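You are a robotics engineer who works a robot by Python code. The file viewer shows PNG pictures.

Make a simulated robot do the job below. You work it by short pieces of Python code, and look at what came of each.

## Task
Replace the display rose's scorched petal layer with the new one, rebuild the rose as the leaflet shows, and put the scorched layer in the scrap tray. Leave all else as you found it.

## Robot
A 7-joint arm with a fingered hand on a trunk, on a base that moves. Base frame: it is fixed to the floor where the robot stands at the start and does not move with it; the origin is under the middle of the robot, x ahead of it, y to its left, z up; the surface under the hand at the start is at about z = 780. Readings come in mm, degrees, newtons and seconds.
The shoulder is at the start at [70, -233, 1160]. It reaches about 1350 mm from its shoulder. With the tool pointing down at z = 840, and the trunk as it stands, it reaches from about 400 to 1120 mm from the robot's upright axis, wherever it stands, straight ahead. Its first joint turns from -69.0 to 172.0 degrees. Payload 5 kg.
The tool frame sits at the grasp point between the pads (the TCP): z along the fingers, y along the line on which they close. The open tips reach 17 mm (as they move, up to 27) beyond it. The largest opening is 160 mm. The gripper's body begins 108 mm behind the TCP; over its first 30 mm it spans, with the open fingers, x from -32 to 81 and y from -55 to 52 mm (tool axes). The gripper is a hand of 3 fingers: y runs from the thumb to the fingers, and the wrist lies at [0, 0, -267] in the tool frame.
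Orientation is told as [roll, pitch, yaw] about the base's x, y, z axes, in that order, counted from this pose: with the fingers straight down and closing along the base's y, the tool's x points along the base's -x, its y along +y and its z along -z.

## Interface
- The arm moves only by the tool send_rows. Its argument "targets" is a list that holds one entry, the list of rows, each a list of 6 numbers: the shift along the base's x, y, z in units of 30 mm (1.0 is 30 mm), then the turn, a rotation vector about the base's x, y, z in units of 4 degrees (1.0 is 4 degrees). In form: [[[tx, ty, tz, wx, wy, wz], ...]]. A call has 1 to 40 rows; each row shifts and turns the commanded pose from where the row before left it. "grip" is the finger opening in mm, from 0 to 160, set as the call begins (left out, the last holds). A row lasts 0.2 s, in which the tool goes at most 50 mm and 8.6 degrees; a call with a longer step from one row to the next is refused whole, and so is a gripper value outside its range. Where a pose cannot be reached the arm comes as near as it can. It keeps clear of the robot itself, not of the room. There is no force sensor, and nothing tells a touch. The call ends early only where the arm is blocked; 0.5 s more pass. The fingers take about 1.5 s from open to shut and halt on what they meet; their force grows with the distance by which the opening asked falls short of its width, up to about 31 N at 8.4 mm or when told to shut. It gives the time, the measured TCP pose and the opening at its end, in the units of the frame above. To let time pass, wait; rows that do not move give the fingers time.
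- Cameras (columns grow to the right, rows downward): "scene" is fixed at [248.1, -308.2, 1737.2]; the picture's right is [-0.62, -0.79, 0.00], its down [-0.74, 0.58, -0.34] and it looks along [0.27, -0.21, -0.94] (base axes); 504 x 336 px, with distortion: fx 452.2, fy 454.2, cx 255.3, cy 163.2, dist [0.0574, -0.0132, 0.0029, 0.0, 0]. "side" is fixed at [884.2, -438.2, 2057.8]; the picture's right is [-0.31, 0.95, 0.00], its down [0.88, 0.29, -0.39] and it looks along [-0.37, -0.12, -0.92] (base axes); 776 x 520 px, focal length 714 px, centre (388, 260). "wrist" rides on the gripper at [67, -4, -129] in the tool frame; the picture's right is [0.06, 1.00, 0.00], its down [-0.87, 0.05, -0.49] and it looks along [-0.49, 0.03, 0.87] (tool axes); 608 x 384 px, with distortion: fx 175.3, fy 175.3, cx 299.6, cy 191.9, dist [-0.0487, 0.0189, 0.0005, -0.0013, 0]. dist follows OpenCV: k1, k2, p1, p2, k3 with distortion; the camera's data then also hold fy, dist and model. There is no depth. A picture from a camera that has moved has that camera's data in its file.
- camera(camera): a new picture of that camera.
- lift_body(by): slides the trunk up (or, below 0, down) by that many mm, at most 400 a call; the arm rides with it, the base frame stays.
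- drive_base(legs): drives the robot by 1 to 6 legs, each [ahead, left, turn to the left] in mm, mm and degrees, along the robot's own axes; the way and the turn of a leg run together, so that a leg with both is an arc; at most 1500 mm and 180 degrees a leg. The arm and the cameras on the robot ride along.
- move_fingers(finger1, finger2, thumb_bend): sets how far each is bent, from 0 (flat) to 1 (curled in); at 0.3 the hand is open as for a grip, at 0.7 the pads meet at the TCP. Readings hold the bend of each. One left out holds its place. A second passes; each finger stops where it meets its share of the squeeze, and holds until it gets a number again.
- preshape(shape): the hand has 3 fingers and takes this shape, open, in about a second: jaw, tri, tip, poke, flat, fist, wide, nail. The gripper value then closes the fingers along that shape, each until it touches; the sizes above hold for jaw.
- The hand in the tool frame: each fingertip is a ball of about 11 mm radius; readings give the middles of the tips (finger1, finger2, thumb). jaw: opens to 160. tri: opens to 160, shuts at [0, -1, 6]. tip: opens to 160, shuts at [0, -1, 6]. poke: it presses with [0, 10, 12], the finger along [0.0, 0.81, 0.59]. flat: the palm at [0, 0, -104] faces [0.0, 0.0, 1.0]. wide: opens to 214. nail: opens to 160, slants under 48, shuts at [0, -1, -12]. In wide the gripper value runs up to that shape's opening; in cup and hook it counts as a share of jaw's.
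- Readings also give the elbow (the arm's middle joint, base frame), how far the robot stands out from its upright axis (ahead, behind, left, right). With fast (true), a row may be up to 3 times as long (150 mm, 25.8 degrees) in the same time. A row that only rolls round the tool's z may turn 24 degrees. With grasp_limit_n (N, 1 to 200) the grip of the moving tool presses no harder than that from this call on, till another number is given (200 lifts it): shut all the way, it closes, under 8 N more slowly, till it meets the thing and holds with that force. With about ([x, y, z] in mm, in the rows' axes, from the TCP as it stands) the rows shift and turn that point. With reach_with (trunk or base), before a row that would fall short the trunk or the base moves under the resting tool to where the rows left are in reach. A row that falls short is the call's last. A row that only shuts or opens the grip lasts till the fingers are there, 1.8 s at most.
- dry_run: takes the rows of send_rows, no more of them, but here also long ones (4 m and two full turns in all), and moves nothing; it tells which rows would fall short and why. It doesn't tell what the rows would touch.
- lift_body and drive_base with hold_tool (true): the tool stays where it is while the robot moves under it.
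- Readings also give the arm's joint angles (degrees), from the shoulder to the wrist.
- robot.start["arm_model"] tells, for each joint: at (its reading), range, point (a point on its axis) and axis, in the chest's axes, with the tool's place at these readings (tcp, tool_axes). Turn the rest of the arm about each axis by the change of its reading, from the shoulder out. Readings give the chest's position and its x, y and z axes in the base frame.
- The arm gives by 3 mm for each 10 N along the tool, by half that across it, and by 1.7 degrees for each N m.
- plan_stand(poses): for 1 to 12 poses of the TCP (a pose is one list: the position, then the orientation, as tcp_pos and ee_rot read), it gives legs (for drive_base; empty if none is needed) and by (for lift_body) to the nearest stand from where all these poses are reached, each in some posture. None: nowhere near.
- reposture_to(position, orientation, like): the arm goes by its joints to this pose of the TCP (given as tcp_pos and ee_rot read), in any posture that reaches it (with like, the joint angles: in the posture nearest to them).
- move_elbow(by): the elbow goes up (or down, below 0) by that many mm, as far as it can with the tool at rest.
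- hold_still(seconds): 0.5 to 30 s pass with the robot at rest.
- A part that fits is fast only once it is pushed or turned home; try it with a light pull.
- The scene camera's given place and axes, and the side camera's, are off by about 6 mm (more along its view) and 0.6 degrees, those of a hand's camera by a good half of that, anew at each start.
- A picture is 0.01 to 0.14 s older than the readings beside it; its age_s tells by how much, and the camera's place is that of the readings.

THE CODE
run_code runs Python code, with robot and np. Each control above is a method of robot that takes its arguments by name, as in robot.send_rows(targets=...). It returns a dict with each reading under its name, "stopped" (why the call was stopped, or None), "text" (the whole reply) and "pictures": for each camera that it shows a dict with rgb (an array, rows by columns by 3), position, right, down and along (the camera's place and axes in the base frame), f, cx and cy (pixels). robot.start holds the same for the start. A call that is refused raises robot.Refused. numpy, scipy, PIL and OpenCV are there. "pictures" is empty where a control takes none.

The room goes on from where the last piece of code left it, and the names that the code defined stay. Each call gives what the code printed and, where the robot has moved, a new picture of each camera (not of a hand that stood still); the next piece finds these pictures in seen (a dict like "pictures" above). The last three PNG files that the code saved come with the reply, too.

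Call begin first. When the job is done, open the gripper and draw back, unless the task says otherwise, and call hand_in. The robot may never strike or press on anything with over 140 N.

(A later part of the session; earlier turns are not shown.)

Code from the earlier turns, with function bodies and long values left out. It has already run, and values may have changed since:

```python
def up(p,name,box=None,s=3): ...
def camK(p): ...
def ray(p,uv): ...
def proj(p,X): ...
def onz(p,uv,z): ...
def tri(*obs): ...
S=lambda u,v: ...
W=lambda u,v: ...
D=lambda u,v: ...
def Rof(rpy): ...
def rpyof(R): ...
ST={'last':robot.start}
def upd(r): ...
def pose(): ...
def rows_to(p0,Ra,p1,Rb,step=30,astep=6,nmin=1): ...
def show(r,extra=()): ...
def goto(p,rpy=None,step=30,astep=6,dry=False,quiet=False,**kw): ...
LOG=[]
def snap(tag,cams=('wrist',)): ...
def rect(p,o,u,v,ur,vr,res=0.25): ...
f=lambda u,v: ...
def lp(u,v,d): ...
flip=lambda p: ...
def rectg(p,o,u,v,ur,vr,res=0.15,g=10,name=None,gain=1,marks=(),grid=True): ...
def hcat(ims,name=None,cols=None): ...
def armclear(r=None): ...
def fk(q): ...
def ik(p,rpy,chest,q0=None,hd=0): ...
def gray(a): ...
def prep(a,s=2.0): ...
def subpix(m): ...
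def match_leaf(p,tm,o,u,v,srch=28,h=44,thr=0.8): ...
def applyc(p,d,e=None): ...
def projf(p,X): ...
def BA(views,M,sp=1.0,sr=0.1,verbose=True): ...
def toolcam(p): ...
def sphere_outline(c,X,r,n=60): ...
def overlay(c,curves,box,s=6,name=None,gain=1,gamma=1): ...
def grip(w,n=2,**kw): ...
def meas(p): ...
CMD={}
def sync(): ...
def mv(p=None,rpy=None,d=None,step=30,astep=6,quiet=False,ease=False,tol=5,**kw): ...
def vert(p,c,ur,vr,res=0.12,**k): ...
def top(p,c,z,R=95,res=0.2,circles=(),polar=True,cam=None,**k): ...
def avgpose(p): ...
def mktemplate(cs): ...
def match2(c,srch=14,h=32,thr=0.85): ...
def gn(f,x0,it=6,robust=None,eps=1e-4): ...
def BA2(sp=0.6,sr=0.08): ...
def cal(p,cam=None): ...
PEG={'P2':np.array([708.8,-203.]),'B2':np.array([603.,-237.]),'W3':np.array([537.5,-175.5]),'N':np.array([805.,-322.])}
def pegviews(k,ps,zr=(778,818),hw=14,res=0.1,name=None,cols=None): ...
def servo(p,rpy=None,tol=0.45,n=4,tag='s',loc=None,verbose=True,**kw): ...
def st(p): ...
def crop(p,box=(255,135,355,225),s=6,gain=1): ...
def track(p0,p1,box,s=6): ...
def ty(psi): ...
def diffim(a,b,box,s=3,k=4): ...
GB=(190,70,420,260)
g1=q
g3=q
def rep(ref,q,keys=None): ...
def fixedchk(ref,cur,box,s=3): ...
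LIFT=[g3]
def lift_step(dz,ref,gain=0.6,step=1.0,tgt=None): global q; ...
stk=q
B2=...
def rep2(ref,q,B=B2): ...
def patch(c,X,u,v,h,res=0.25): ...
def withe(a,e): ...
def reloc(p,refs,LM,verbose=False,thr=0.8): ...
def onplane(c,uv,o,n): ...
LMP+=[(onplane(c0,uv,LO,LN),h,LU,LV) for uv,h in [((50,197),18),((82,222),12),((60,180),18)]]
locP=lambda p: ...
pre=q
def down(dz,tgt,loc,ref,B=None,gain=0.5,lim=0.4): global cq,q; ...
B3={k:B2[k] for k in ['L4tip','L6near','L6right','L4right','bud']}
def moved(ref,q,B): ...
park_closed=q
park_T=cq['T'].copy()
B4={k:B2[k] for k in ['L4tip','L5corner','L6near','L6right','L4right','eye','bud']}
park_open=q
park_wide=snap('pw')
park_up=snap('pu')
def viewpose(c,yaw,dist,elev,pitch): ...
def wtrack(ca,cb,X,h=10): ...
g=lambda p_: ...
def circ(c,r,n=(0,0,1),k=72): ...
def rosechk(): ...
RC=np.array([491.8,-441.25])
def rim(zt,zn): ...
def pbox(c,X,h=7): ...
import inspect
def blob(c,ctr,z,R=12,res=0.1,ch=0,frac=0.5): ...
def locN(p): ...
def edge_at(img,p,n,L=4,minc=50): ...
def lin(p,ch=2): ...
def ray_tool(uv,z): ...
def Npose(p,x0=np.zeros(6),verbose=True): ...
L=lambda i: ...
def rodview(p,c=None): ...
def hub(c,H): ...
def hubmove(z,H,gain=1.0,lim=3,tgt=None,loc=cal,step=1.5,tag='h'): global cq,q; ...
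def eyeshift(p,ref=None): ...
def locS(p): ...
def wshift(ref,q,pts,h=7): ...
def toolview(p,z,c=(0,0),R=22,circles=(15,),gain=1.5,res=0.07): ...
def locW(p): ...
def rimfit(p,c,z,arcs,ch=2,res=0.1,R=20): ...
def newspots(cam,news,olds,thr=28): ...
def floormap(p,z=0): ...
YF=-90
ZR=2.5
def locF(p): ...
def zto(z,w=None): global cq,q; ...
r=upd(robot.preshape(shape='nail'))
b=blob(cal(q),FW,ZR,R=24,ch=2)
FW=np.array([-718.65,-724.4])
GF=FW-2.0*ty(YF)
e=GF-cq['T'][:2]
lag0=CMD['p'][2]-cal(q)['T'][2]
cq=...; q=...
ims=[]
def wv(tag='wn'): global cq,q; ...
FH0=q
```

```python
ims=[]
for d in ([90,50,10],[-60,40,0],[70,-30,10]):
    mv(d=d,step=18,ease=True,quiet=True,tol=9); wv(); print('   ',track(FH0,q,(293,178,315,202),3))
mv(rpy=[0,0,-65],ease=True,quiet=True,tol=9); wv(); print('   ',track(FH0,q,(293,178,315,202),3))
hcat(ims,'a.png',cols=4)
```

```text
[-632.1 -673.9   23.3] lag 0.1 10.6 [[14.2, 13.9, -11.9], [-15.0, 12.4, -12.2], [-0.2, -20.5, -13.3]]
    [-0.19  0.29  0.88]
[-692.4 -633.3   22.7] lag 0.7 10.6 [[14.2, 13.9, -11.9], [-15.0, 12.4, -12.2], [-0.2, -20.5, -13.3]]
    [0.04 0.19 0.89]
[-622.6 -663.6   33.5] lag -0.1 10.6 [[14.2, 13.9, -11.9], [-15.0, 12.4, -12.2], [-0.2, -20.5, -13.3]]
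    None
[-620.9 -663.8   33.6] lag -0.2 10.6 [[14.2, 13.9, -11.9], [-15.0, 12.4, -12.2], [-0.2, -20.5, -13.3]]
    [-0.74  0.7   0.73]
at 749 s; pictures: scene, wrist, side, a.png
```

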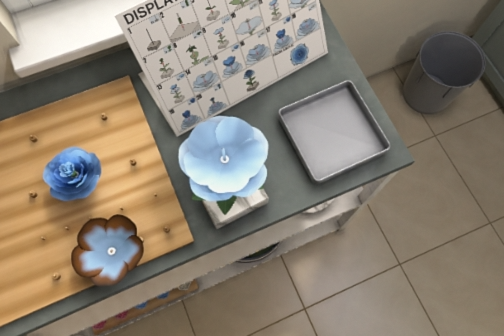

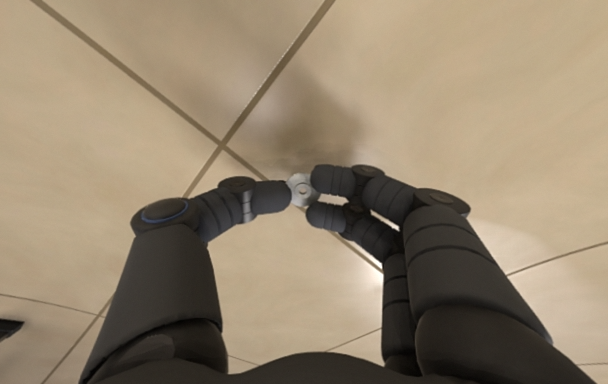

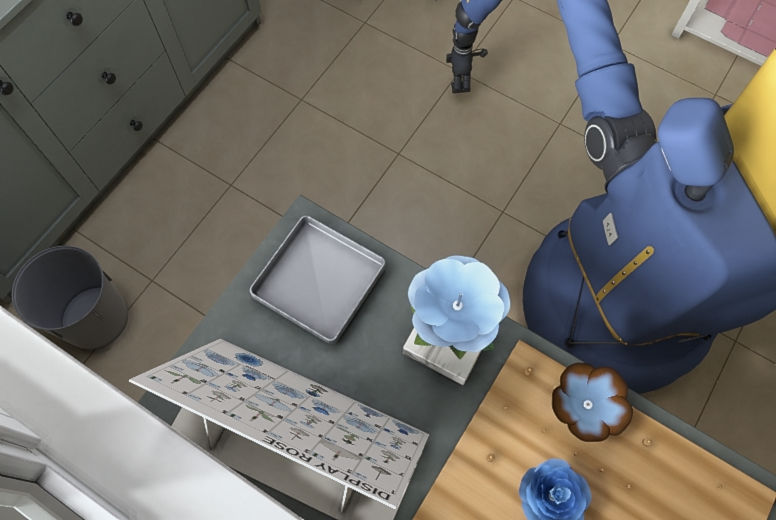

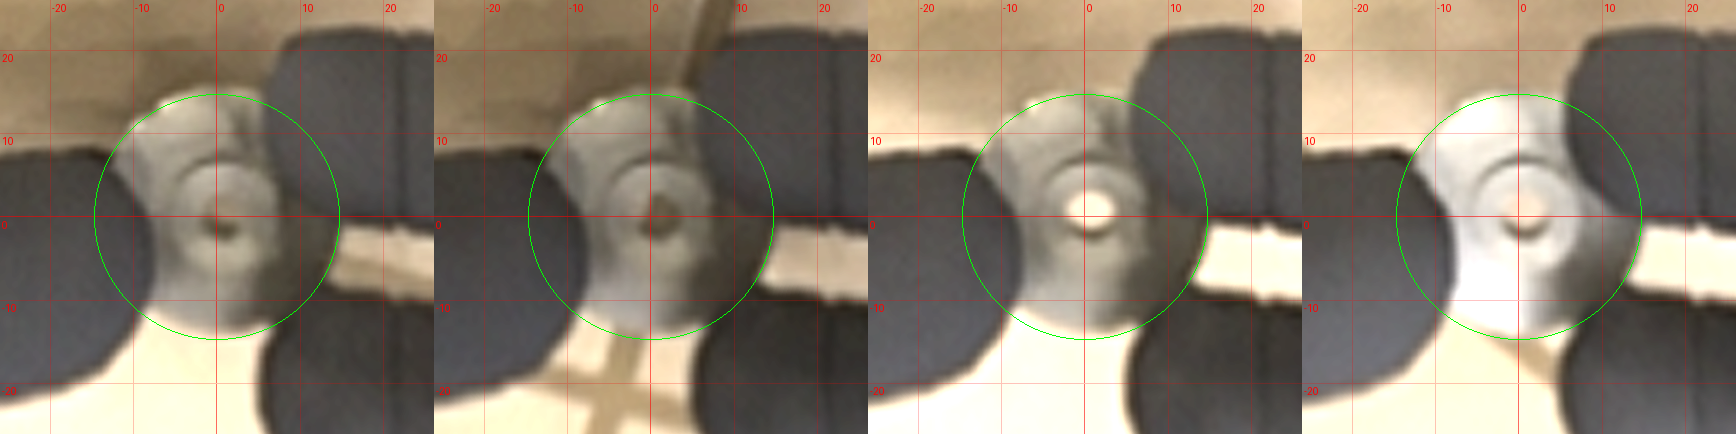

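```python
def held():
    o=ST['last']['opening']
    if o<8: raise RuntimeError('opening %s'%o)
ims=[]
mv([-520,-680,200],step=20,ease=True,tol=9); held()
mv([-330,-700,420],[0,0,-62],step=22,ease=True,tol=9); held(); wv(); print(ST['last']['elbow'])
r=upd(robot.lift_body(by=270)); sync(); held(); print(r['tcp_pos'],r['elbow'],r['stopped'],r['opening'])
r=upd(robot.lift_body(by=267)); sync(); held(); print(r['tcp_pos'],r['elbow'],r['stopped'],r['trunk travel left (down, up)']); wv()
mv([-95,-701,1150],[0,0,-60],step=22,ease=True,tol=9); held(); wv(); print(ST['last']['elbow'])
hcat(ims,'a.png',cols=4)
```

```text
t 752.8 cmd [-520. -680.  200.] err [ 1.7 -0.5 -1. ] [ 0.   0.  -0.2] open 10.7 J [10.3, 125.3, -66.4, 116.7, -29.8, 11.8, 18.7]
t 757.8 cmd [-330. -700.  420.] err [ 3.2 -3.4 -0.9] [ 0.01 -0.22 -0.3 ] open 10.7 J [14.3, 135.0, -35.2, 127.2, -50.8, 25.2, 33.7]
[-328.3 -702.6  418.7] lag 1.3 10.7 [[14.2, 13.9, -11.9], [-15.0, 12.4, -12.2], [-0.2, -20.5, -13.3]]
[-529.5, -375.8, 998.3]
[-328.3, -703.2, 688.4] [-528.3, -375.2, 1266.4] None 10.7
[-328.5, -703.1, 955.3] [-528.3, -376.9, 1536.7] None [-550.0, 390.0]
[-328.8 -703.2  955.1] lag 0.0 10.7 [[14.2, 13.9, -11.9], [-15.0, 12.4, -12.2], [-0.2, -20.5, -13.3]]
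t 770.9 cmd [ -95. -701. 1150.] err [ 1.1  1.4 -0.6] [-0.19  0.12  0.1 ] open 10.7 J [1.4, 137.1, 10.7, 122.7, -68.3, 43.8, 50.4]
[ -94.6 -699.5 1149.4] lag 0.6 10.7 [[14.2, 13.9, -11.9], [-15.0, 12.4, -12.2], [-0.2, -20.5, -13.3]]
[-443.6, -429.7, 1579.2]
at 771 s; pictures: scene, wrist, side, a.png
```

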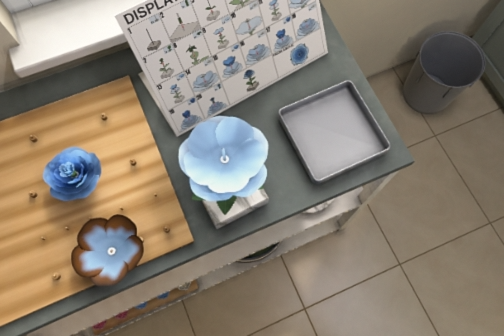

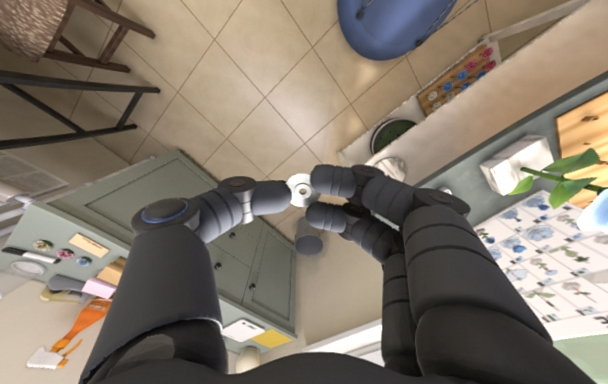

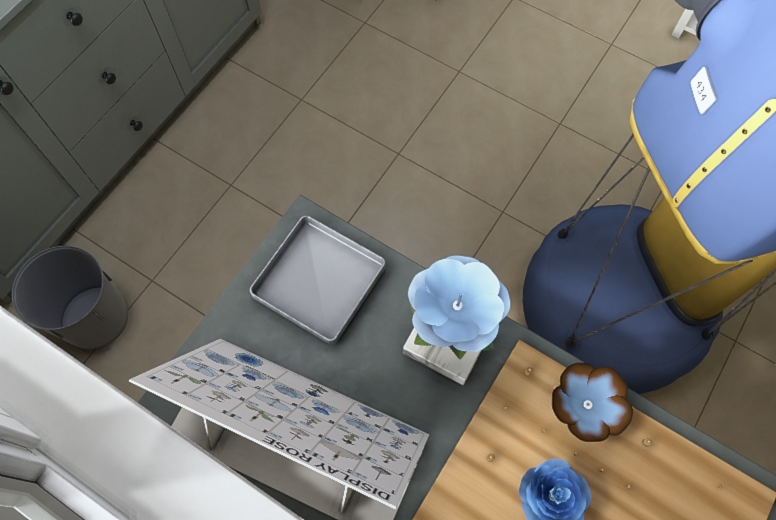

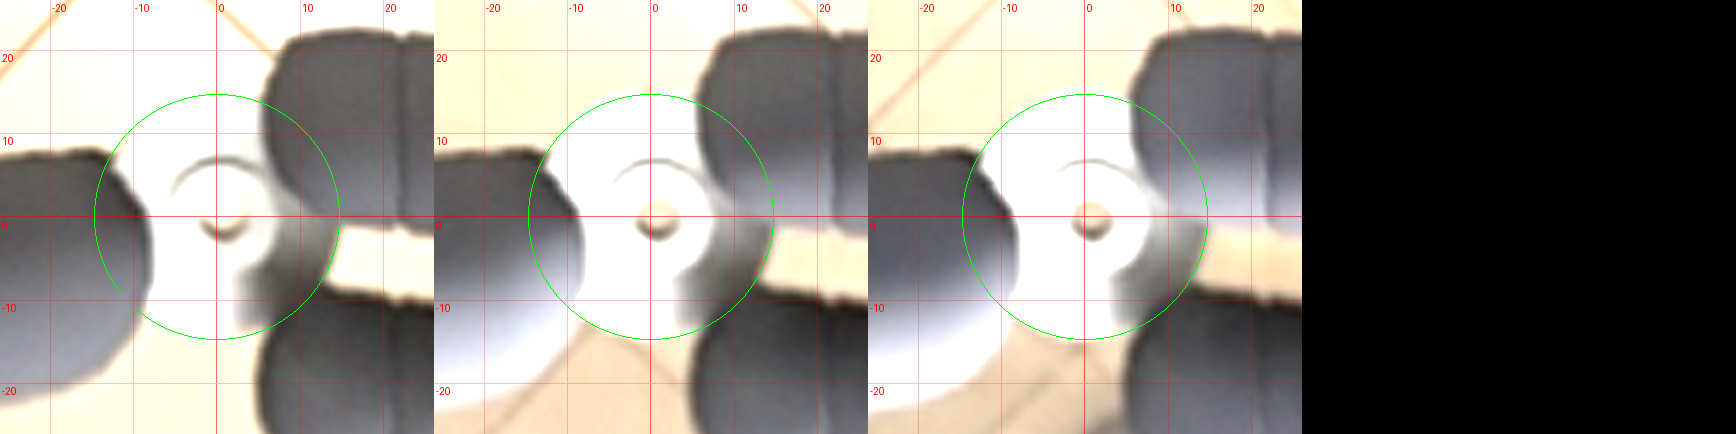

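```python
ims=[]
r=upd(robot.drive_base(legs=[[0,0,45]])); sync(); held(); print(r['robot x, y, heading'],r['tcp_pos'],r['stopped'])
h=r['robot x, y, heading'][2]
r=upd(robot.drive_base(legs=[[0,0,float(-h)]])); sync(); held(); print(r['text'])
wv(); st(q); print(cal(q)['e'])
hcat([toolview(q,-4,circles=(14.7,),gain=1.0,res=0.08,R=24)],'a.png')
```

```text
[-1.3, -0.4, -10.7] [419.1, -568.2, 1150.3] None
time_s: 774.7
tcp_pos: [519.6, -479.2, 1149.2]
ee_rot: [-0.3, 0.0, -4.9]
opening: 10.6
shape: nail
bend: [0.73, 0.73, 0.56]
fingertips: [[15.2, 12.8, -11.7], [-15.0, 12.4, -12.2], [-0.2, -20.5, -13.3]]
joint angles: [1.3, 137.1, 10.7, 122.7, -68.3, 43.8, 50.4]
elbow: [96.7, -609.8, 1578.0]
trunk travel left (down, up): [-550.0, 390.0]
robot x, y, heading: [-1.0, -1.1, -0.3]
stands out: [585.0, 280.0, 280.0, 718.0]
chest position: [3.7, -6.0, 1160.1]
chest axes: [[1.0, -0.0014, -0.0023], [0.0014, 1.0, 0.0048], [0.0023, -0.0048, 1.0]]
[ 519.2 -479.6 1149.7] lag 0.7 10.6 [[15.2, 12.8, -11.7], [-15.0, 12.4, -12.2], [-0.2, -20.5, -13.3]]
[ 519.23 -479.58 1149.69] [-0.21  0.02 -4.95] nm 39 open 10.6 [[15.2, 12.8, -11.7], [-15.0, 12.4, -12.2], [-0.2, -20.5, -13.3]] [0.73, 0.73, 0.56]
[-0.08 -0.11 -0.65  0.06  0.03 -0.03]
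at 775 s; pictures: scene, wrist, side, a.png
```

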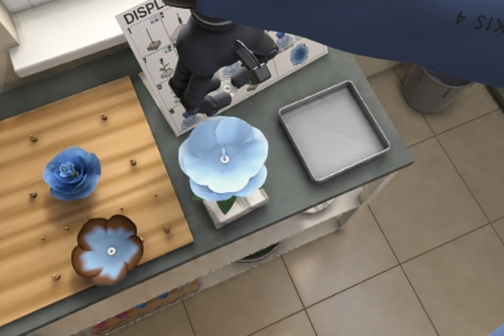

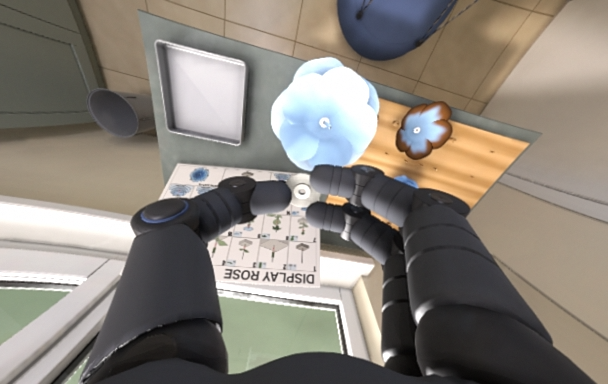

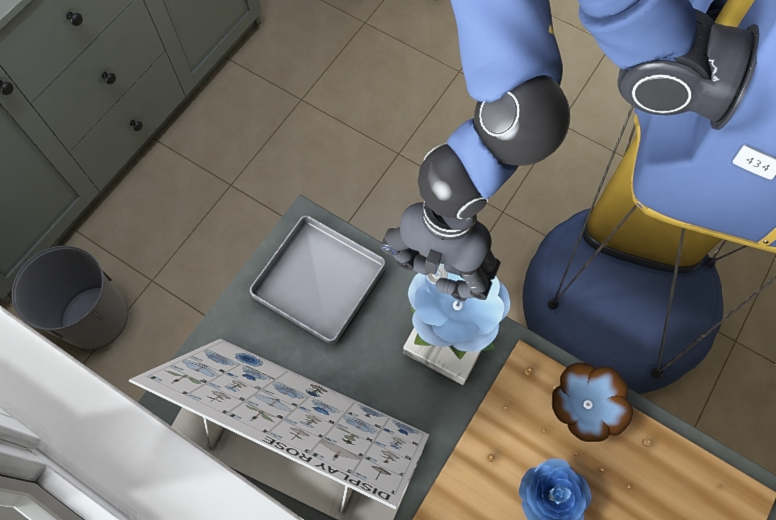

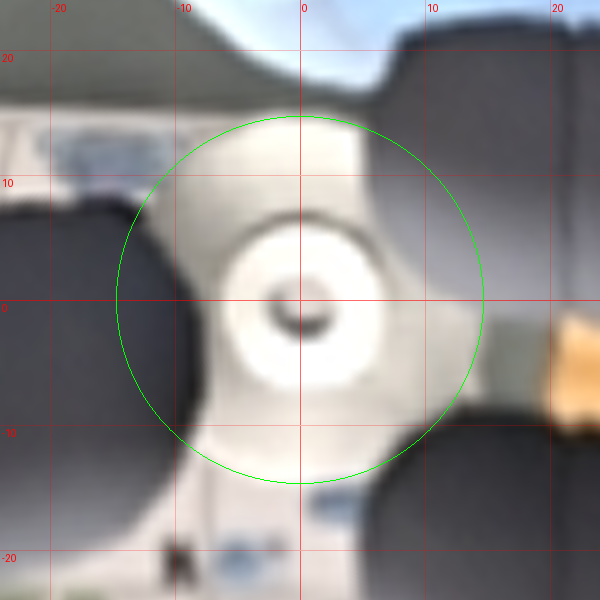

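```python
HW=np.array([0.0,0.15,-0.5]); ims=[]
mv([535,-445,1075],[0,0,0],step=15,ease=True,quiet=True); held(); wa=snap('rodD'); st(wa)
mv([520,-420,1052],step=10,ease=True,quiet=True); held(); wb=snap('rodE'); st(wb)
q=wb; cq=cal(q); h=hub(cq,HW)
mv(d=[RC[0]-h[0],RC[1]-h[1],1046-h[2]],step=8,ease=True,quiet=True); held(); q=snap('h'); cq=cal(q)
hubmove(1039,HW,0.9,3,step=1.5)
hcat([top(p,RC,1033,12,0.05,circles=(2.2,),polar=False) for p in (wa,wb)]+[toolview(q,-4,circles=(14.7,),gain=1.0,res=0.1,R=24)],'a.png')
```

```text
[ 533.89 -445.39 1074.54] [ 0.2   0.04 -0.28] nm 47 open 10.6 [[15.2, 12.8, -11.7], [-15.0, 12.4, -12.2], [-0.2, -20.5, -13.3]] [0.73, 0.73, 0.56]
[ 519.82 -420.73 1051.63] [ 0.17 -0.01 -0.34] nm 48 open 10.6 [[15.2, 12.8, -11.7], [-15.0, 12.4, -12.2], [-0.2, -20.5, -13.3]] [0.73, 0.73, 0.56]
hub err [0.66 0.53] z 1039.24 rpy [ 0.21 -0.03 -0.33] nm 45 cmd-meas [0.3 0.4 0.5] 10.6
at 783 s; pictures: scene, wrist, side, a.png
```

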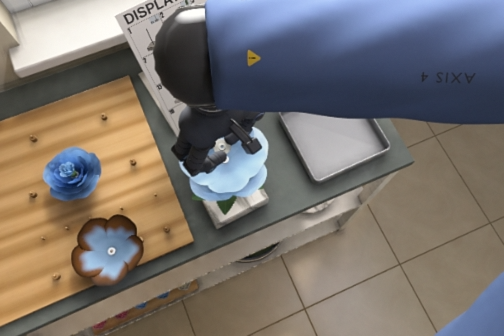

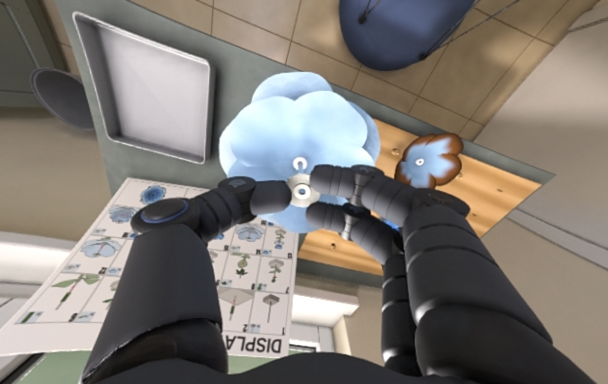

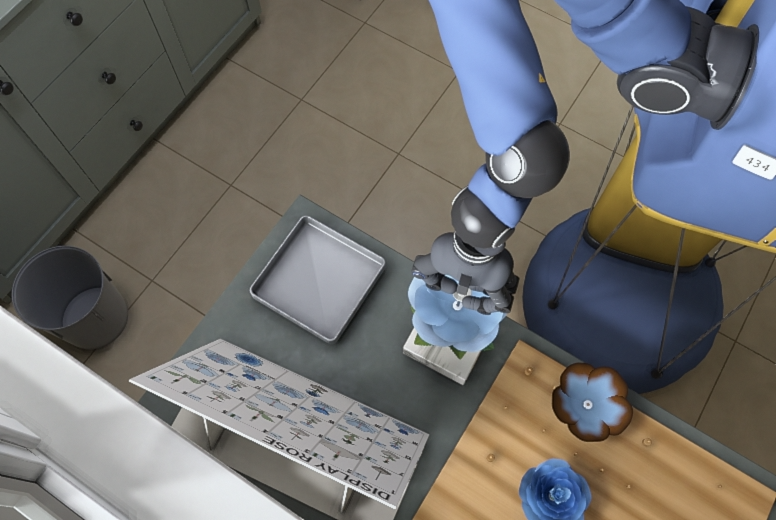

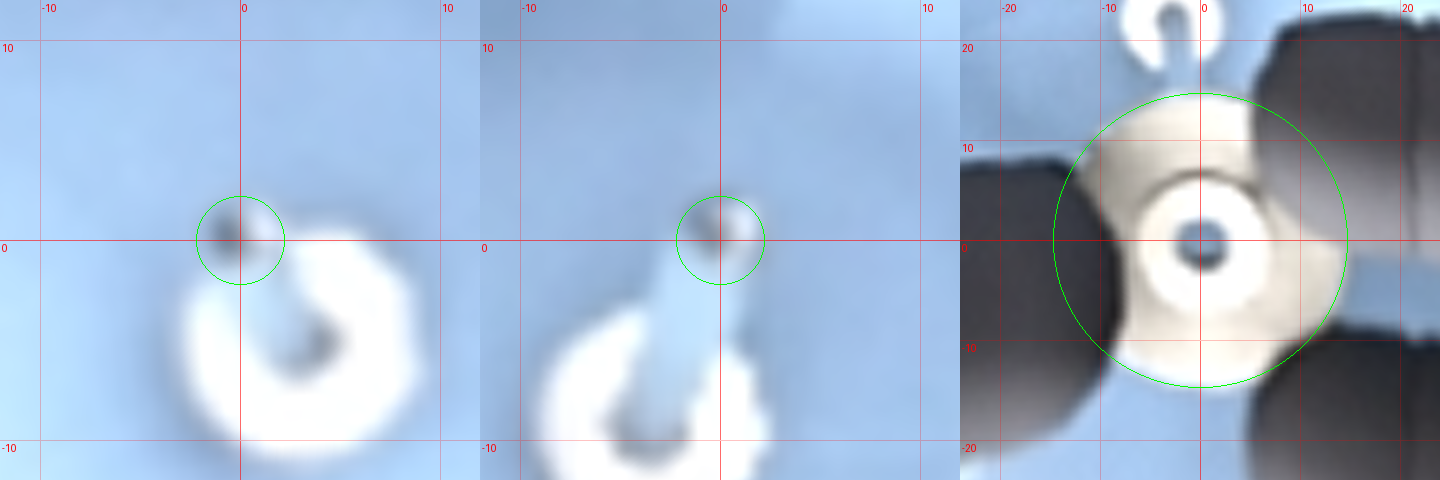

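```python
RT=RC+np.array([0.1,-0.2]); Wr=q; ims=[]
for z in (1036.5,1035,1033.5,1032,1030.5,1029):
    hubmove(z,HW,0.4,0.4,tgt=RT,step=1.0); t=track(Wr,q,(291,178,313,203),3); print('    ',t,ST['last']['fingertips']); ims.append(toolview(q,-4,circles=(14.7,),gain=1.0,res=0.09,R=18)); held()
    if t is not None and np.linalg.norm(t[:2])>1.0: break
hcat(ims,'a.png',cols=3)
```

```text
hub err [0.86 1.02] z 1037.2 rpy [ 0.2   0.01 -0.31] nm 47 cmd-meas [-0.2 -0.1 -0.2] 10.6
     [-0.01  0.    1.  ] [[15.2, 12.8, -11.7], [-15.0, 12.4, -12.2], [-0.2, -20.5, -13.3]]
hub err [-0.24 -0.02] z 1035.23 rpy [ 0.25  0.01 -0.31] nm 47 cmd-meas [ 0.6  0.5 -0.5] 10.6
     [-0.01  0.01  0.99] [[15.2, 12.8, -11.7], [-15.0, 12.4, -12.2], [-0.2, -20.5, -13.3]]
hub err [0.06 0.51] z 1032.65 rpy [ 0.2  -0.01 -0.32] nm 45 cmd-meas [ 0.4 -0.   0.4] 10.6
     [-0.01 -0.01  0.99] [[15.2, 12.8, -11.7], [-15.0, 12.4, -12.2], [-0.2, -20.5, -13.3]]
hub err [0.09 0.47] z 1032.74 rpy [ 0.19 -0.02 -0.31] nm 45 cmd-meas [ 0.3 -0.2 -0.4] 10.6
     [-0.02 -0.01  0.99] [[15.2, 12.8, -11.7], [-15.0, 12.4, -12.2], [-0.2, -20.5, -13.3]]
hub err [-0.69 -0.23] z 1030.85 rpy [ 0.25  0.05 -0.26] nm 44 cmd-meas [ 1.1  0.3 -0.7] 10.6
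     [-0.06 -0.01  0.98] [[15.2, 12.8, -11.7], [-15.0, 12.4, -12.2], [-0.2, -20.5, -13.3]]
hub err [-0.17  0.29] z 1027.95 rpy [ 0.19 -0.02 -0.33] nm 44 cmd-meas [ 0.8 -0.1  0.3] 10.3
     [ 0.01 -0.05  0.98] [[15.2, 12.8, -11.7], [-15.0, 12.4, -12.2], [-0.2, -20.5, -13.3]]
at 788 s; pictures: scene, wrist, side, a.png
```

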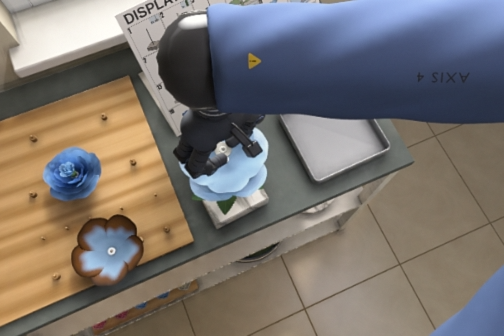

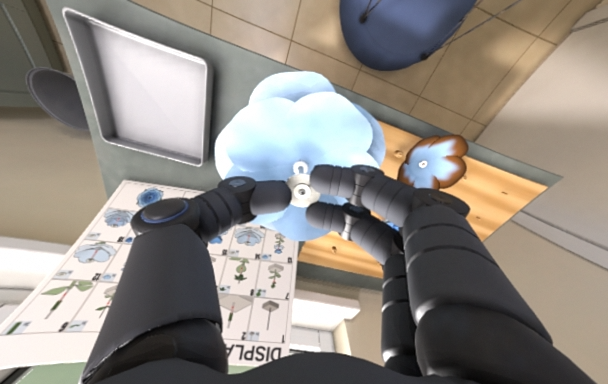

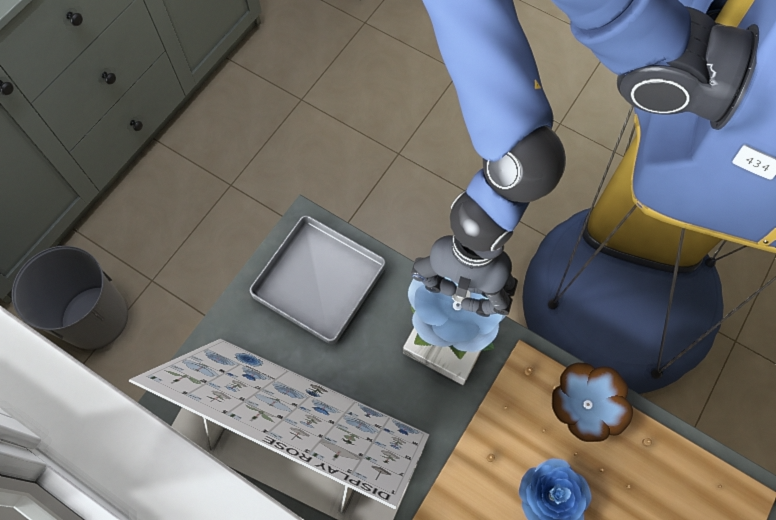

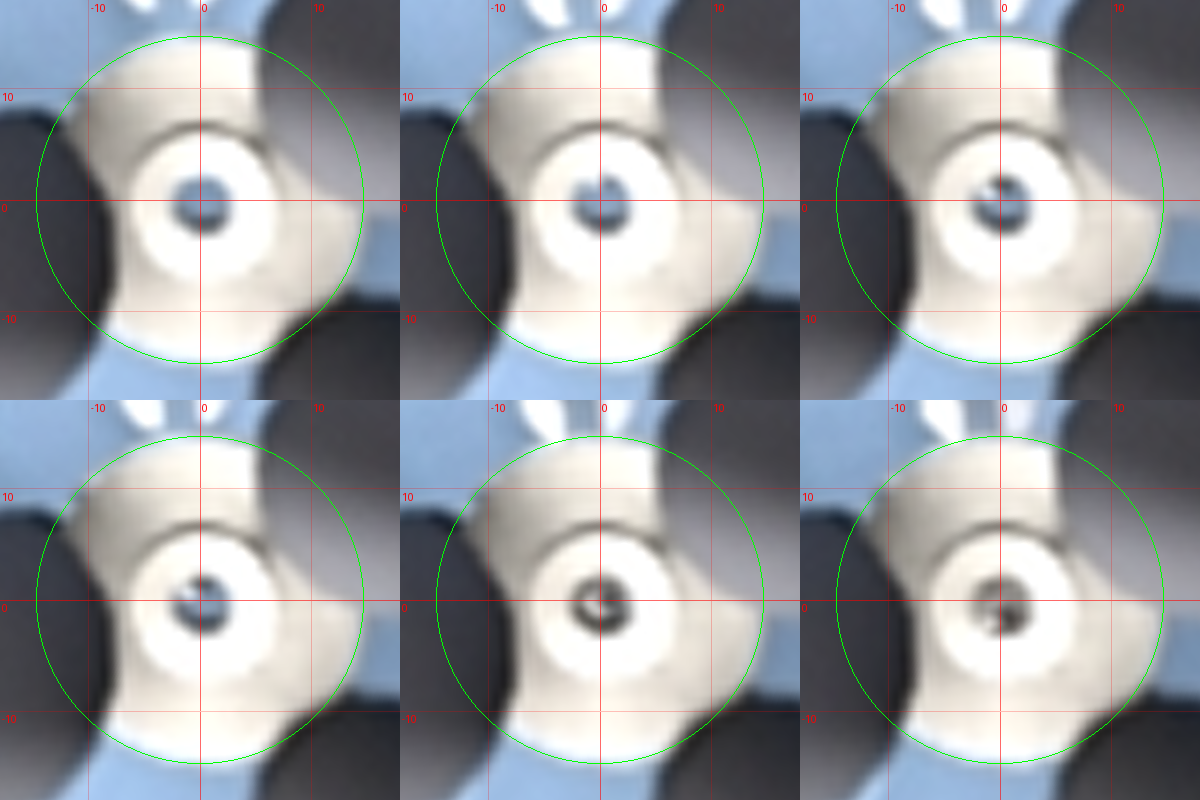

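```python
ims=[]
for z in (1025,1021,1017,1013.5):
    hubmove(z,HW,0.3,0.3,tgt=RC+np.array([-0.1,-0.25]),step=1.2); t=track(Wr,q,(291,178,313,190),3); print('    ',t,ST['last']['fingertips']); held()
    if t is not None and np.linalg.norm(t[:2])>1.3: break
ims.append(crop(q,(255,135,355,235),4))
for w in (15,22,32):
    grip(w,4); q=snap('o'); st(q); ims.append(crop(q,(255,135,355,235),4))
q=rosechk()
hcat(ims,'a.png',cols=4)
```

```text
hub err [ 0.09 -0.35] z 1025.92 rpy [ 0.22  0.   -0.28] nm 44 cmd-meas [ 0.7  0.5 -0.6] 10.3
     [-0.28  0.05  0.97] [[15.2, 12.8, -11.7], [-15.0, 12.4, -12.2], [-0.2, -20.5, -13.3]]
hub err [ 0.5  -0.22] z 1021.54 rpy [ 0.21  0.   -0.31] nm 43 cmd-meas [ 0.3  0.5 -1.1] 10.3
     [-0.47  0.23  0.83] [[15.2, 12.8, -11.7], [-15.0, 12.4, -12.2], [-0.2, -20.5, -13.3]]
hub err [ 0.28 -0.02] z 1016.26 rpy [ 0.19  0.01 -0.33] nm 42 cmd-meas [ 0.4  0.3 -0.4] 10.2
     [-0.58  0.22  0.78] [[15.2, 12.8, -11.7], [-15.0, 12.4, -12.2], [-0.2, -20.5, -13.3]]
hub err [ 0.18 -0.25] z 1012.72 rpy [ 0.23  0.01 -0.29] nm 42 cmd-meas [0.4 0.6 0.4] 10.2
     [-0.52  0.22  0.81] [[15.2, 12.8, -11.7], [-15.0, 12.4, -12.2], [-0.2, -20.5, -13.3]]
[ 492.06 -441.56 1011.75] [ 0.22  0.01 -0.3 ] nm 42 open 15.3 [[14.7, 18.5, -12.3], [-14.9, 17.6, -11.9], [-0.2, -20.5, -13.3]] [0.71, 0.71, 0.57]
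[ 492.06 -441.17 1011.67] [ 0.21 -0.01 -0.3 ] nm 43 open 20.9 [[15.0, 20.7, -12.4], [-15.3, 21.4, -11.6], [-0.2, -22.2, -12.5]] [0.7, 0.7, 0.55]
[ 492.02 -441.2  1011.69] [ 0.21 -0.01 -0.3 ] nm 38 open 31.0 [[15.0, 25.9, -12.4], [-15.0, 25.8, -12.2], [-0.2, -27.4, -12.8]] [0.67, 0.67, 0.52]
   base [0.29, 0.02, 0.99] [0.18, -0.01, 0.99] L1 [0.89, 2.19, 0.54] [0.37, 0.0, 0.75]
at 796 s; pictures: scene, wrist, side, a.png
```

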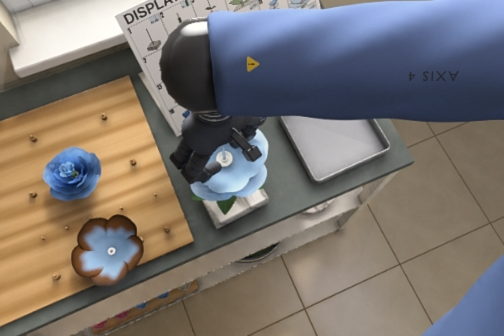

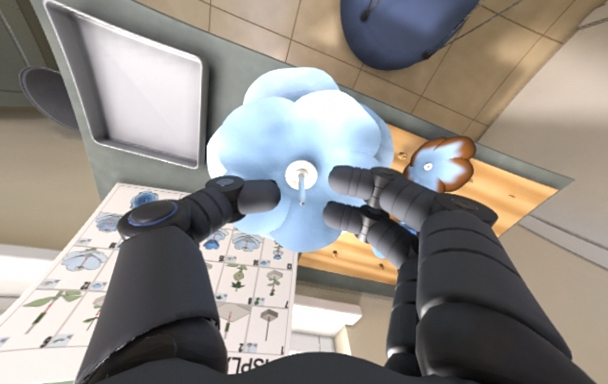

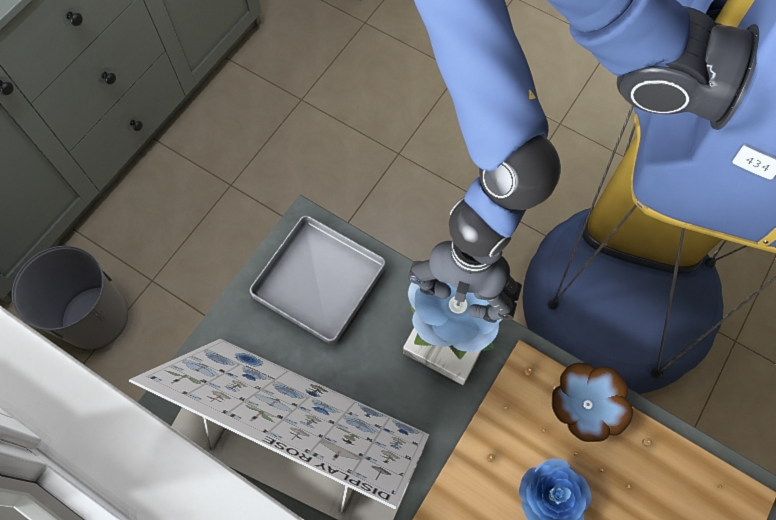

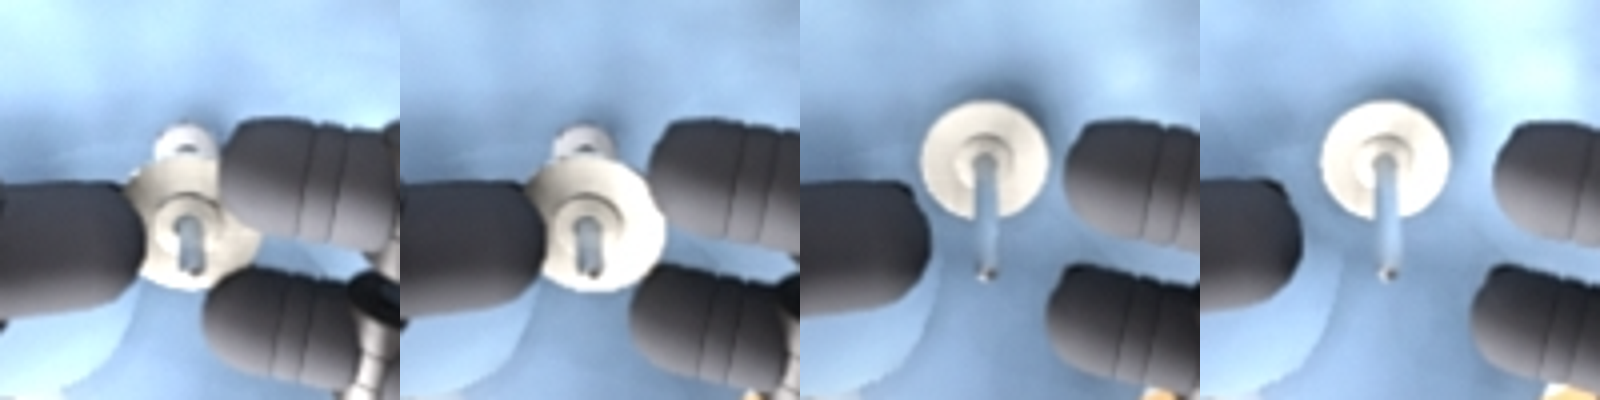

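```python
Wseat=q
mv(d=[0,0,65],step=10,ease=True,quiet=True,tol=9)
mv([RC[0]+64,RC[1]+6,1100],[0,0,0],step=15,ease=True,quiet=True)
grip(60,3,grasp_limit_n=30); r=upd(robot.preshape(shape='jaw')); ovW=snap('ovW'); st(ovW)
for z in (984.5,986,987.5):
    print(z,blob(cal(ovW),RC,z,R=20)[0].round(2),blob(cal(Wseat),RC,z,R=20)[0].round(2), '| old',blob(cal(LOG[207]),RC,z,R=20)[0].round(2),blob(cal(LOG[204]),RC,z,R=20)[0].round(2))
hcat([top(ovW,RC,1005,95,0.25,circles=(59,72)),top(ovW,RC,1033,12,0.0316,circles=(2.2,),polar=False)],'a.png')
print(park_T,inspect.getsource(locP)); 
for p in (pre,park_closed,park_open,park_wide,park_up): c=locP(p); print(p['tag'],c['T'],rpyof(c['Rt']),c['nm'],p['tips'])
for p in [g1,g3,stk]+list(LIFT): 
    try: c=cal(p); print(p['tag'],c['T'],rpyof(c['Rt']),c['nm'],p['tips'])
    except Exception as e: print(type(p),e)
```

```text
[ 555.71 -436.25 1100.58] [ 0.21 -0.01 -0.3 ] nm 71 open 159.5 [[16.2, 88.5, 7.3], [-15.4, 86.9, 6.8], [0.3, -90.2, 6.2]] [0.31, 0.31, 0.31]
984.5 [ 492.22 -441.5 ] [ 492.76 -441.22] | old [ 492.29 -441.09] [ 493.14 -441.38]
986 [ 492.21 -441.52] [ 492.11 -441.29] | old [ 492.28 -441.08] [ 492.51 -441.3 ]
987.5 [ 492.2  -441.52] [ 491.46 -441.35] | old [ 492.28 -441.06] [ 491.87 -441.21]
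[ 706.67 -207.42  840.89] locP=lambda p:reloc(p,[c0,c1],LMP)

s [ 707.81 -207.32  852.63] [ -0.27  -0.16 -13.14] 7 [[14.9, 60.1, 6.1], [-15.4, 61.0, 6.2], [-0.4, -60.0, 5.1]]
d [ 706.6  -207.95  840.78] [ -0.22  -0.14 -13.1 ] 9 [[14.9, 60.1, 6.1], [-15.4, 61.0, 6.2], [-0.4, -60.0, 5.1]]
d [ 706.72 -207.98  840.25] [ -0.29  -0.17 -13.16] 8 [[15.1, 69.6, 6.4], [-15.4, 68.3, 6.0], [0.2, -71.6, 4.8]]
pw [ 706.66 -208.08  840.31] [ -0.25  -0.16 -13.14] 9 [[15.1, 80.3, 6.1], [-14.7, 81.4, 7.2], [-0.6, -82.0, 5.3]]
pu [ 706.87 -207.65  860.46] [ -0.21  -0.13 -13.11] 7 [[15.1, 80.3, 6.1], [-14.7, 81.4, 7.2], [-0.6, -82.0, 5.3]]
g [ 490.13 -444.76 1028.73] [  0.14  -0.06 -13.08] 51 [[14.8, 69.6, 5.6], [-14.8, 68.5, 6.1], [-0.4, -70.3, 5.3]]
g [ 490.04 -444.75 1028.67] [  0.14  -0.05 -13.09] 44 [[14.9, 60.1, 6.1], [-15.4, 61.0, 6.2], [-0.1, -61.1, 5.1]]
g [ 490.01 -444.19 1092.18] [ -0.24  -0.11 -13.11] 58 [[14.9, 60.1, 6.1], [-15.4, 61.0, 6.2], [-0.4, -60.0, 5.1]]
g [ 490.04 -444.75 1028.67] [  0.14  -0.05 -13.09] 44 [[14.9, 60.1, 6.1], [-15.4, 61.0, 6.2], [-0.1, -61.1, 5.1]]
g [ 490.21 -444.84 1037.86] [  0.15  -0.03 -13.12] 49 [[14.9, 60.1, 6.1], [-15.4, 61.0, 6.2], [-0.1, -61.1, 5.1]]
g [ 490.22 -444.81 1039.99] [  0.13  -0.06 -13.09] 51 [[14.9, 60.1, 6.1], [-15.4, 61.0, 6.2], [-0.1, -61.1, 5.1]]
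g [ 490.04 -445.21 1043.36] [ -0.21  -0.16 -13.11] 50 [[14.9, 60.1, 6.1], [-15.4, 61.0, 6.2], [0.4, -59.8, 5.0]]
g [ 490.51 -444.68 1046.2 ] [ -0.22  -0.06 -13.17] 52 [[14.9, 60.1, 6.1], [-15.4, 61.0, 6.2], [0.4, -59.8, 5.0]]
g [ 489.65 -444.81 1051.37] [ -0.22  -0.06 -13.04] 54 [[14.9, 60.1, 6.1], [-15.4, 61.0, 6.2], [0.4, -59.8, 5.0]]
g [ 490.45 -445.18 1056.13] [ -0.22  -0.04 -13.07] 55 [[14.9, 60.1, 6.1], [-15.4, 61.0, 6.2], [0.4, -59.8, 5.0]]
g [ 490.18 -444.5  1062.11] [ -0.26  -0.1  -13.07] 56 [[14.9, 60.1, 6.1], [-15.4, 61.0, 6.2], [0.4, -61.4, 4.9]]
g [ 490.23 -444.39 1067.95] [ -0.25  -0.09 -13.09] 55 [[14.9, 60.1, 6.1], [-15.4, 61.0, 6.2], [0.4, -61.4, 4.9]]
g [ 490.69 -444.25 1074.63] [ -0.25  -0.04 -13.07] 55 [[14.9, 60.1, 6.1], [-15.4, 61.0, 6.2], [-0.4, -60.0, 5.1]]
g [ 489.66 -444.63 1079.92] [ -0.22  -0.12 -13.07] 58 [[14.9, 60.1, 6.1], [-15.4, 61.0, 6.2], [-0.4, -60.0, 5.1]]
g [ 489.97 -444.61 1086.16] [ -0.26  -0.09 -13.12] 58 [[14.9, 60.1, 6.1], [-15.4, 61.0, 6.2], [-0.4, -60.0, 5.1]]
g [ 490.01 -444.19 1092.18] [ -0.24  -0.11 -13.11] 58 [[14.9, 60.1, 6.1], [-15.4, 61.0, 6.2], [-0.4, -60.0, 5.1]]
at 803 s; pictures: scene, wrist, side, a.png
```

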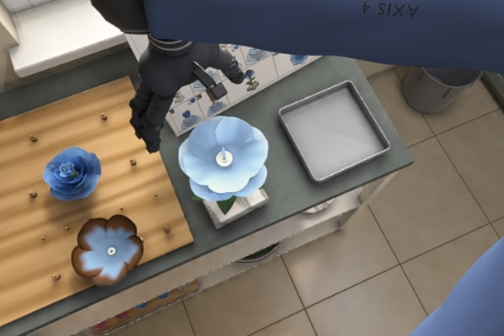

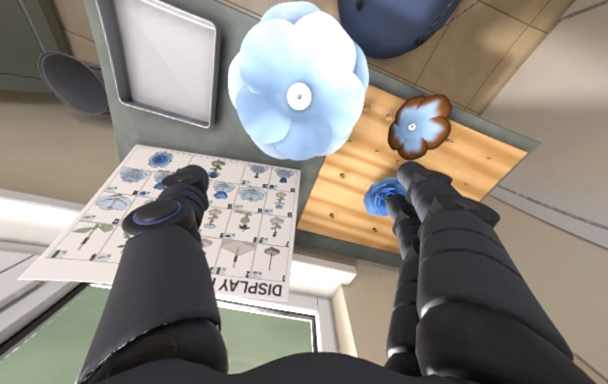

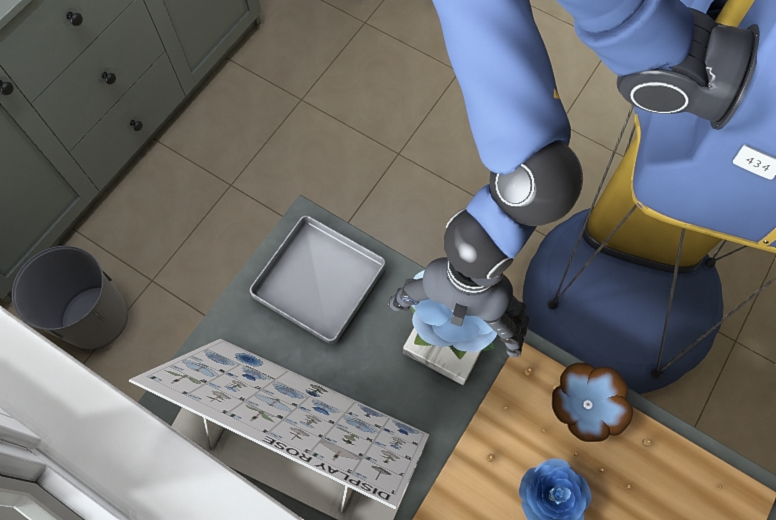

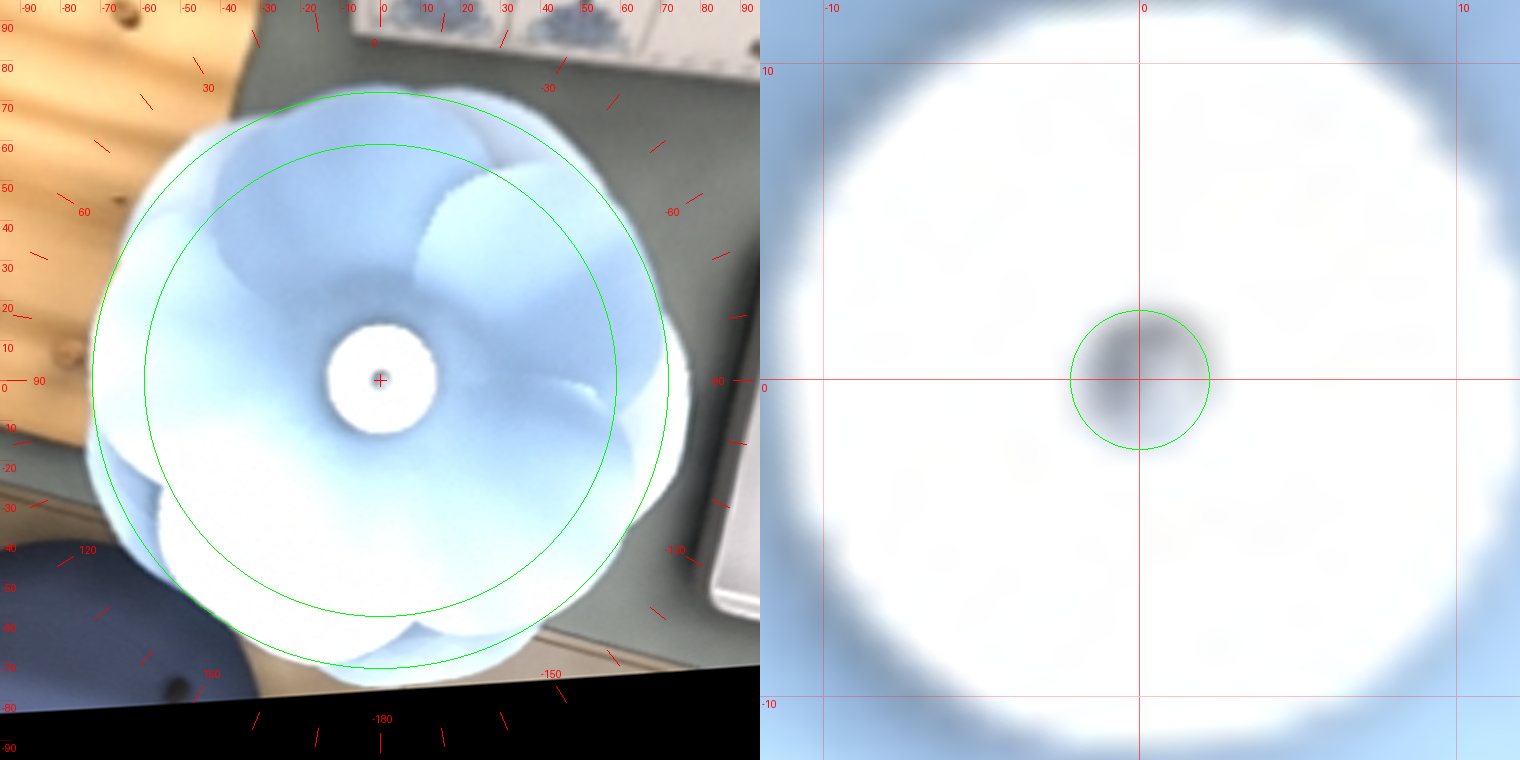

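```python
print(LMP); print(B2,B3,B4,GB)
P2=PEG['P2']
mv([640,-300,1100],[0,0,0],step=25,ease=True,quiet=True)
mv([P2[0]+64,P2[1]+6,960],step=22,ease=True); ovK=snap('ovK'); st(ovK)
mv([P2[0]+64,P2[1]+6,914],step=12,ease=True); ovK2=snap('ovK'); st(ovK2)
print(cal(LOG[98])['position'],cal(LOG[12])['position'],cal(ovK)['position'],cal(ovK2)['position'])
RC0=np.array([491.75,-441.65])
hcat([top(ovK,P2,841,70,0.18,circles=(49,59)),top(LOG[98],RC0,1028,70,0.18,circles=(49,59))],'a.png')
hcat([top(ovK2,P2,868,40,0.105,circles=(10,20,30)),top(LOG[98],RC0,1055,40,0.105,circles=(10,20,30))],'b.png')
```

```text
[(array([ 583.13, -308.21,  794.  ]), 9), (array([ 601.58, -238.04,  794.  ]), 8), (array([ 624.  , -174.97,  794.  ]), 7), (array([ 637.02, -127.01,  794.  ]), 8), (array([650.1 , -77.99, 794.  ]), 9), (array([678.56,  46.17, 795.  ]), 14), (array([ 673.58, -312.35,  797.  ]), 12), (array([755. ,  25.7, 794. ]), 13), (array([ 807.59, -323.42,  805.5 ]), 12), (array([ 683.45, -466.53,  821.57]), 18, array([-0.12, -0.99, -0.  ]), array([ 0.5 , -0.06,  0.87])), (array([ 705.6 , -415.65,  849.46]), 12, array([-0.12, -0.99, -0.  ]), array([ 0.5 , -0.06,  0.87])), (array([ 671.63, -471.05,  802.14]), 18, array([-0.12, -0.99, -0.  ]), array([ 0.5 , -0.06,  0.87]))]
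{'L3notch': (322, 115, 342, 129), 'L3tip': (285, 102, 318, 115), 'L4tip': (300, 124, 335, 137), 'L5tip': (300, 144, 325, 156), 'L5corner': (260, 168, 280, 184), 'L6near': (283, 166, 328, 178), 'L6left': (264, 190, 274, 215), 'L6right': (340, 190, 354, 220), 'L4right': (362, 185, 376, 215), 'L4left': (240, 170, 256, 200), 'eye': (294, 176, 314, 192), 'bud': (292, 195, 328, 228)} {'L4tip': (300, 124, 335, 137), 'L6near': (283, 166, 328, 178), 'L6right': (340, 190, 354, 220), 'L4right': (362, 185, 376, 215), 'bud': (292, 195, 328, 228)} {'L4tip': (300, 124, 335, 137), 'L5corner': (260, 168, 280, 184), 'L6near': (283, 166, 328, 178), 'L6right': (340, 190, 354, 220), 'L4right': (362, 185, 376, 215), 'eye': (294, 176, 314, 192), 'bud': (292, 195, 328, 228)} (190, 70, 420, 260)
t 809.5 cmd [ 773.   -198.55  960.  ] err [ 0.7  -1.05  0.2 ] [ 0.1 -0.  -0.3] open 160.3 J [-56.9, 146.7, 60.0, 102.6, -73.6, 24.0, 65.8]
[ 772.98 -199.36  959.76] [ 0.19  0.03 -0.25] nm 5 open 160.3 [[14.9, 90.7, 7.5], [-15.6, 90.6, 5.8], [0.0, -92.6, 5.3]] [0.3, 0.3, 0.29]
t 811.6 cmd [ 773.   -198.55  914.  ] err [-1.    0.05  0.1 ] [ 0.2 -0.  -0.3] open 160.3 J [-60.0, 146.5, 59.1, 103.5, -71.1, 20.7, 66.9]
[ 772.8  -198.97  913.81] [ 0.23  0.04 -0.32] nm 0 open 160.3 [[14.9, 90.7, 7.5], [-15.6, 90.6, 5.8], [0.0, -92.6, 5.3]] [0.3, 0.3, 0.29]
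[ 484.39 -450.01 1229.18] [ 485.77 -447.43 1229.43] [ 708.59 -205.57 1081.56] [ 708.41 -205.19 1035.61]
at 812 s; pictures: scene, wrist, side, a.png, b.png
```

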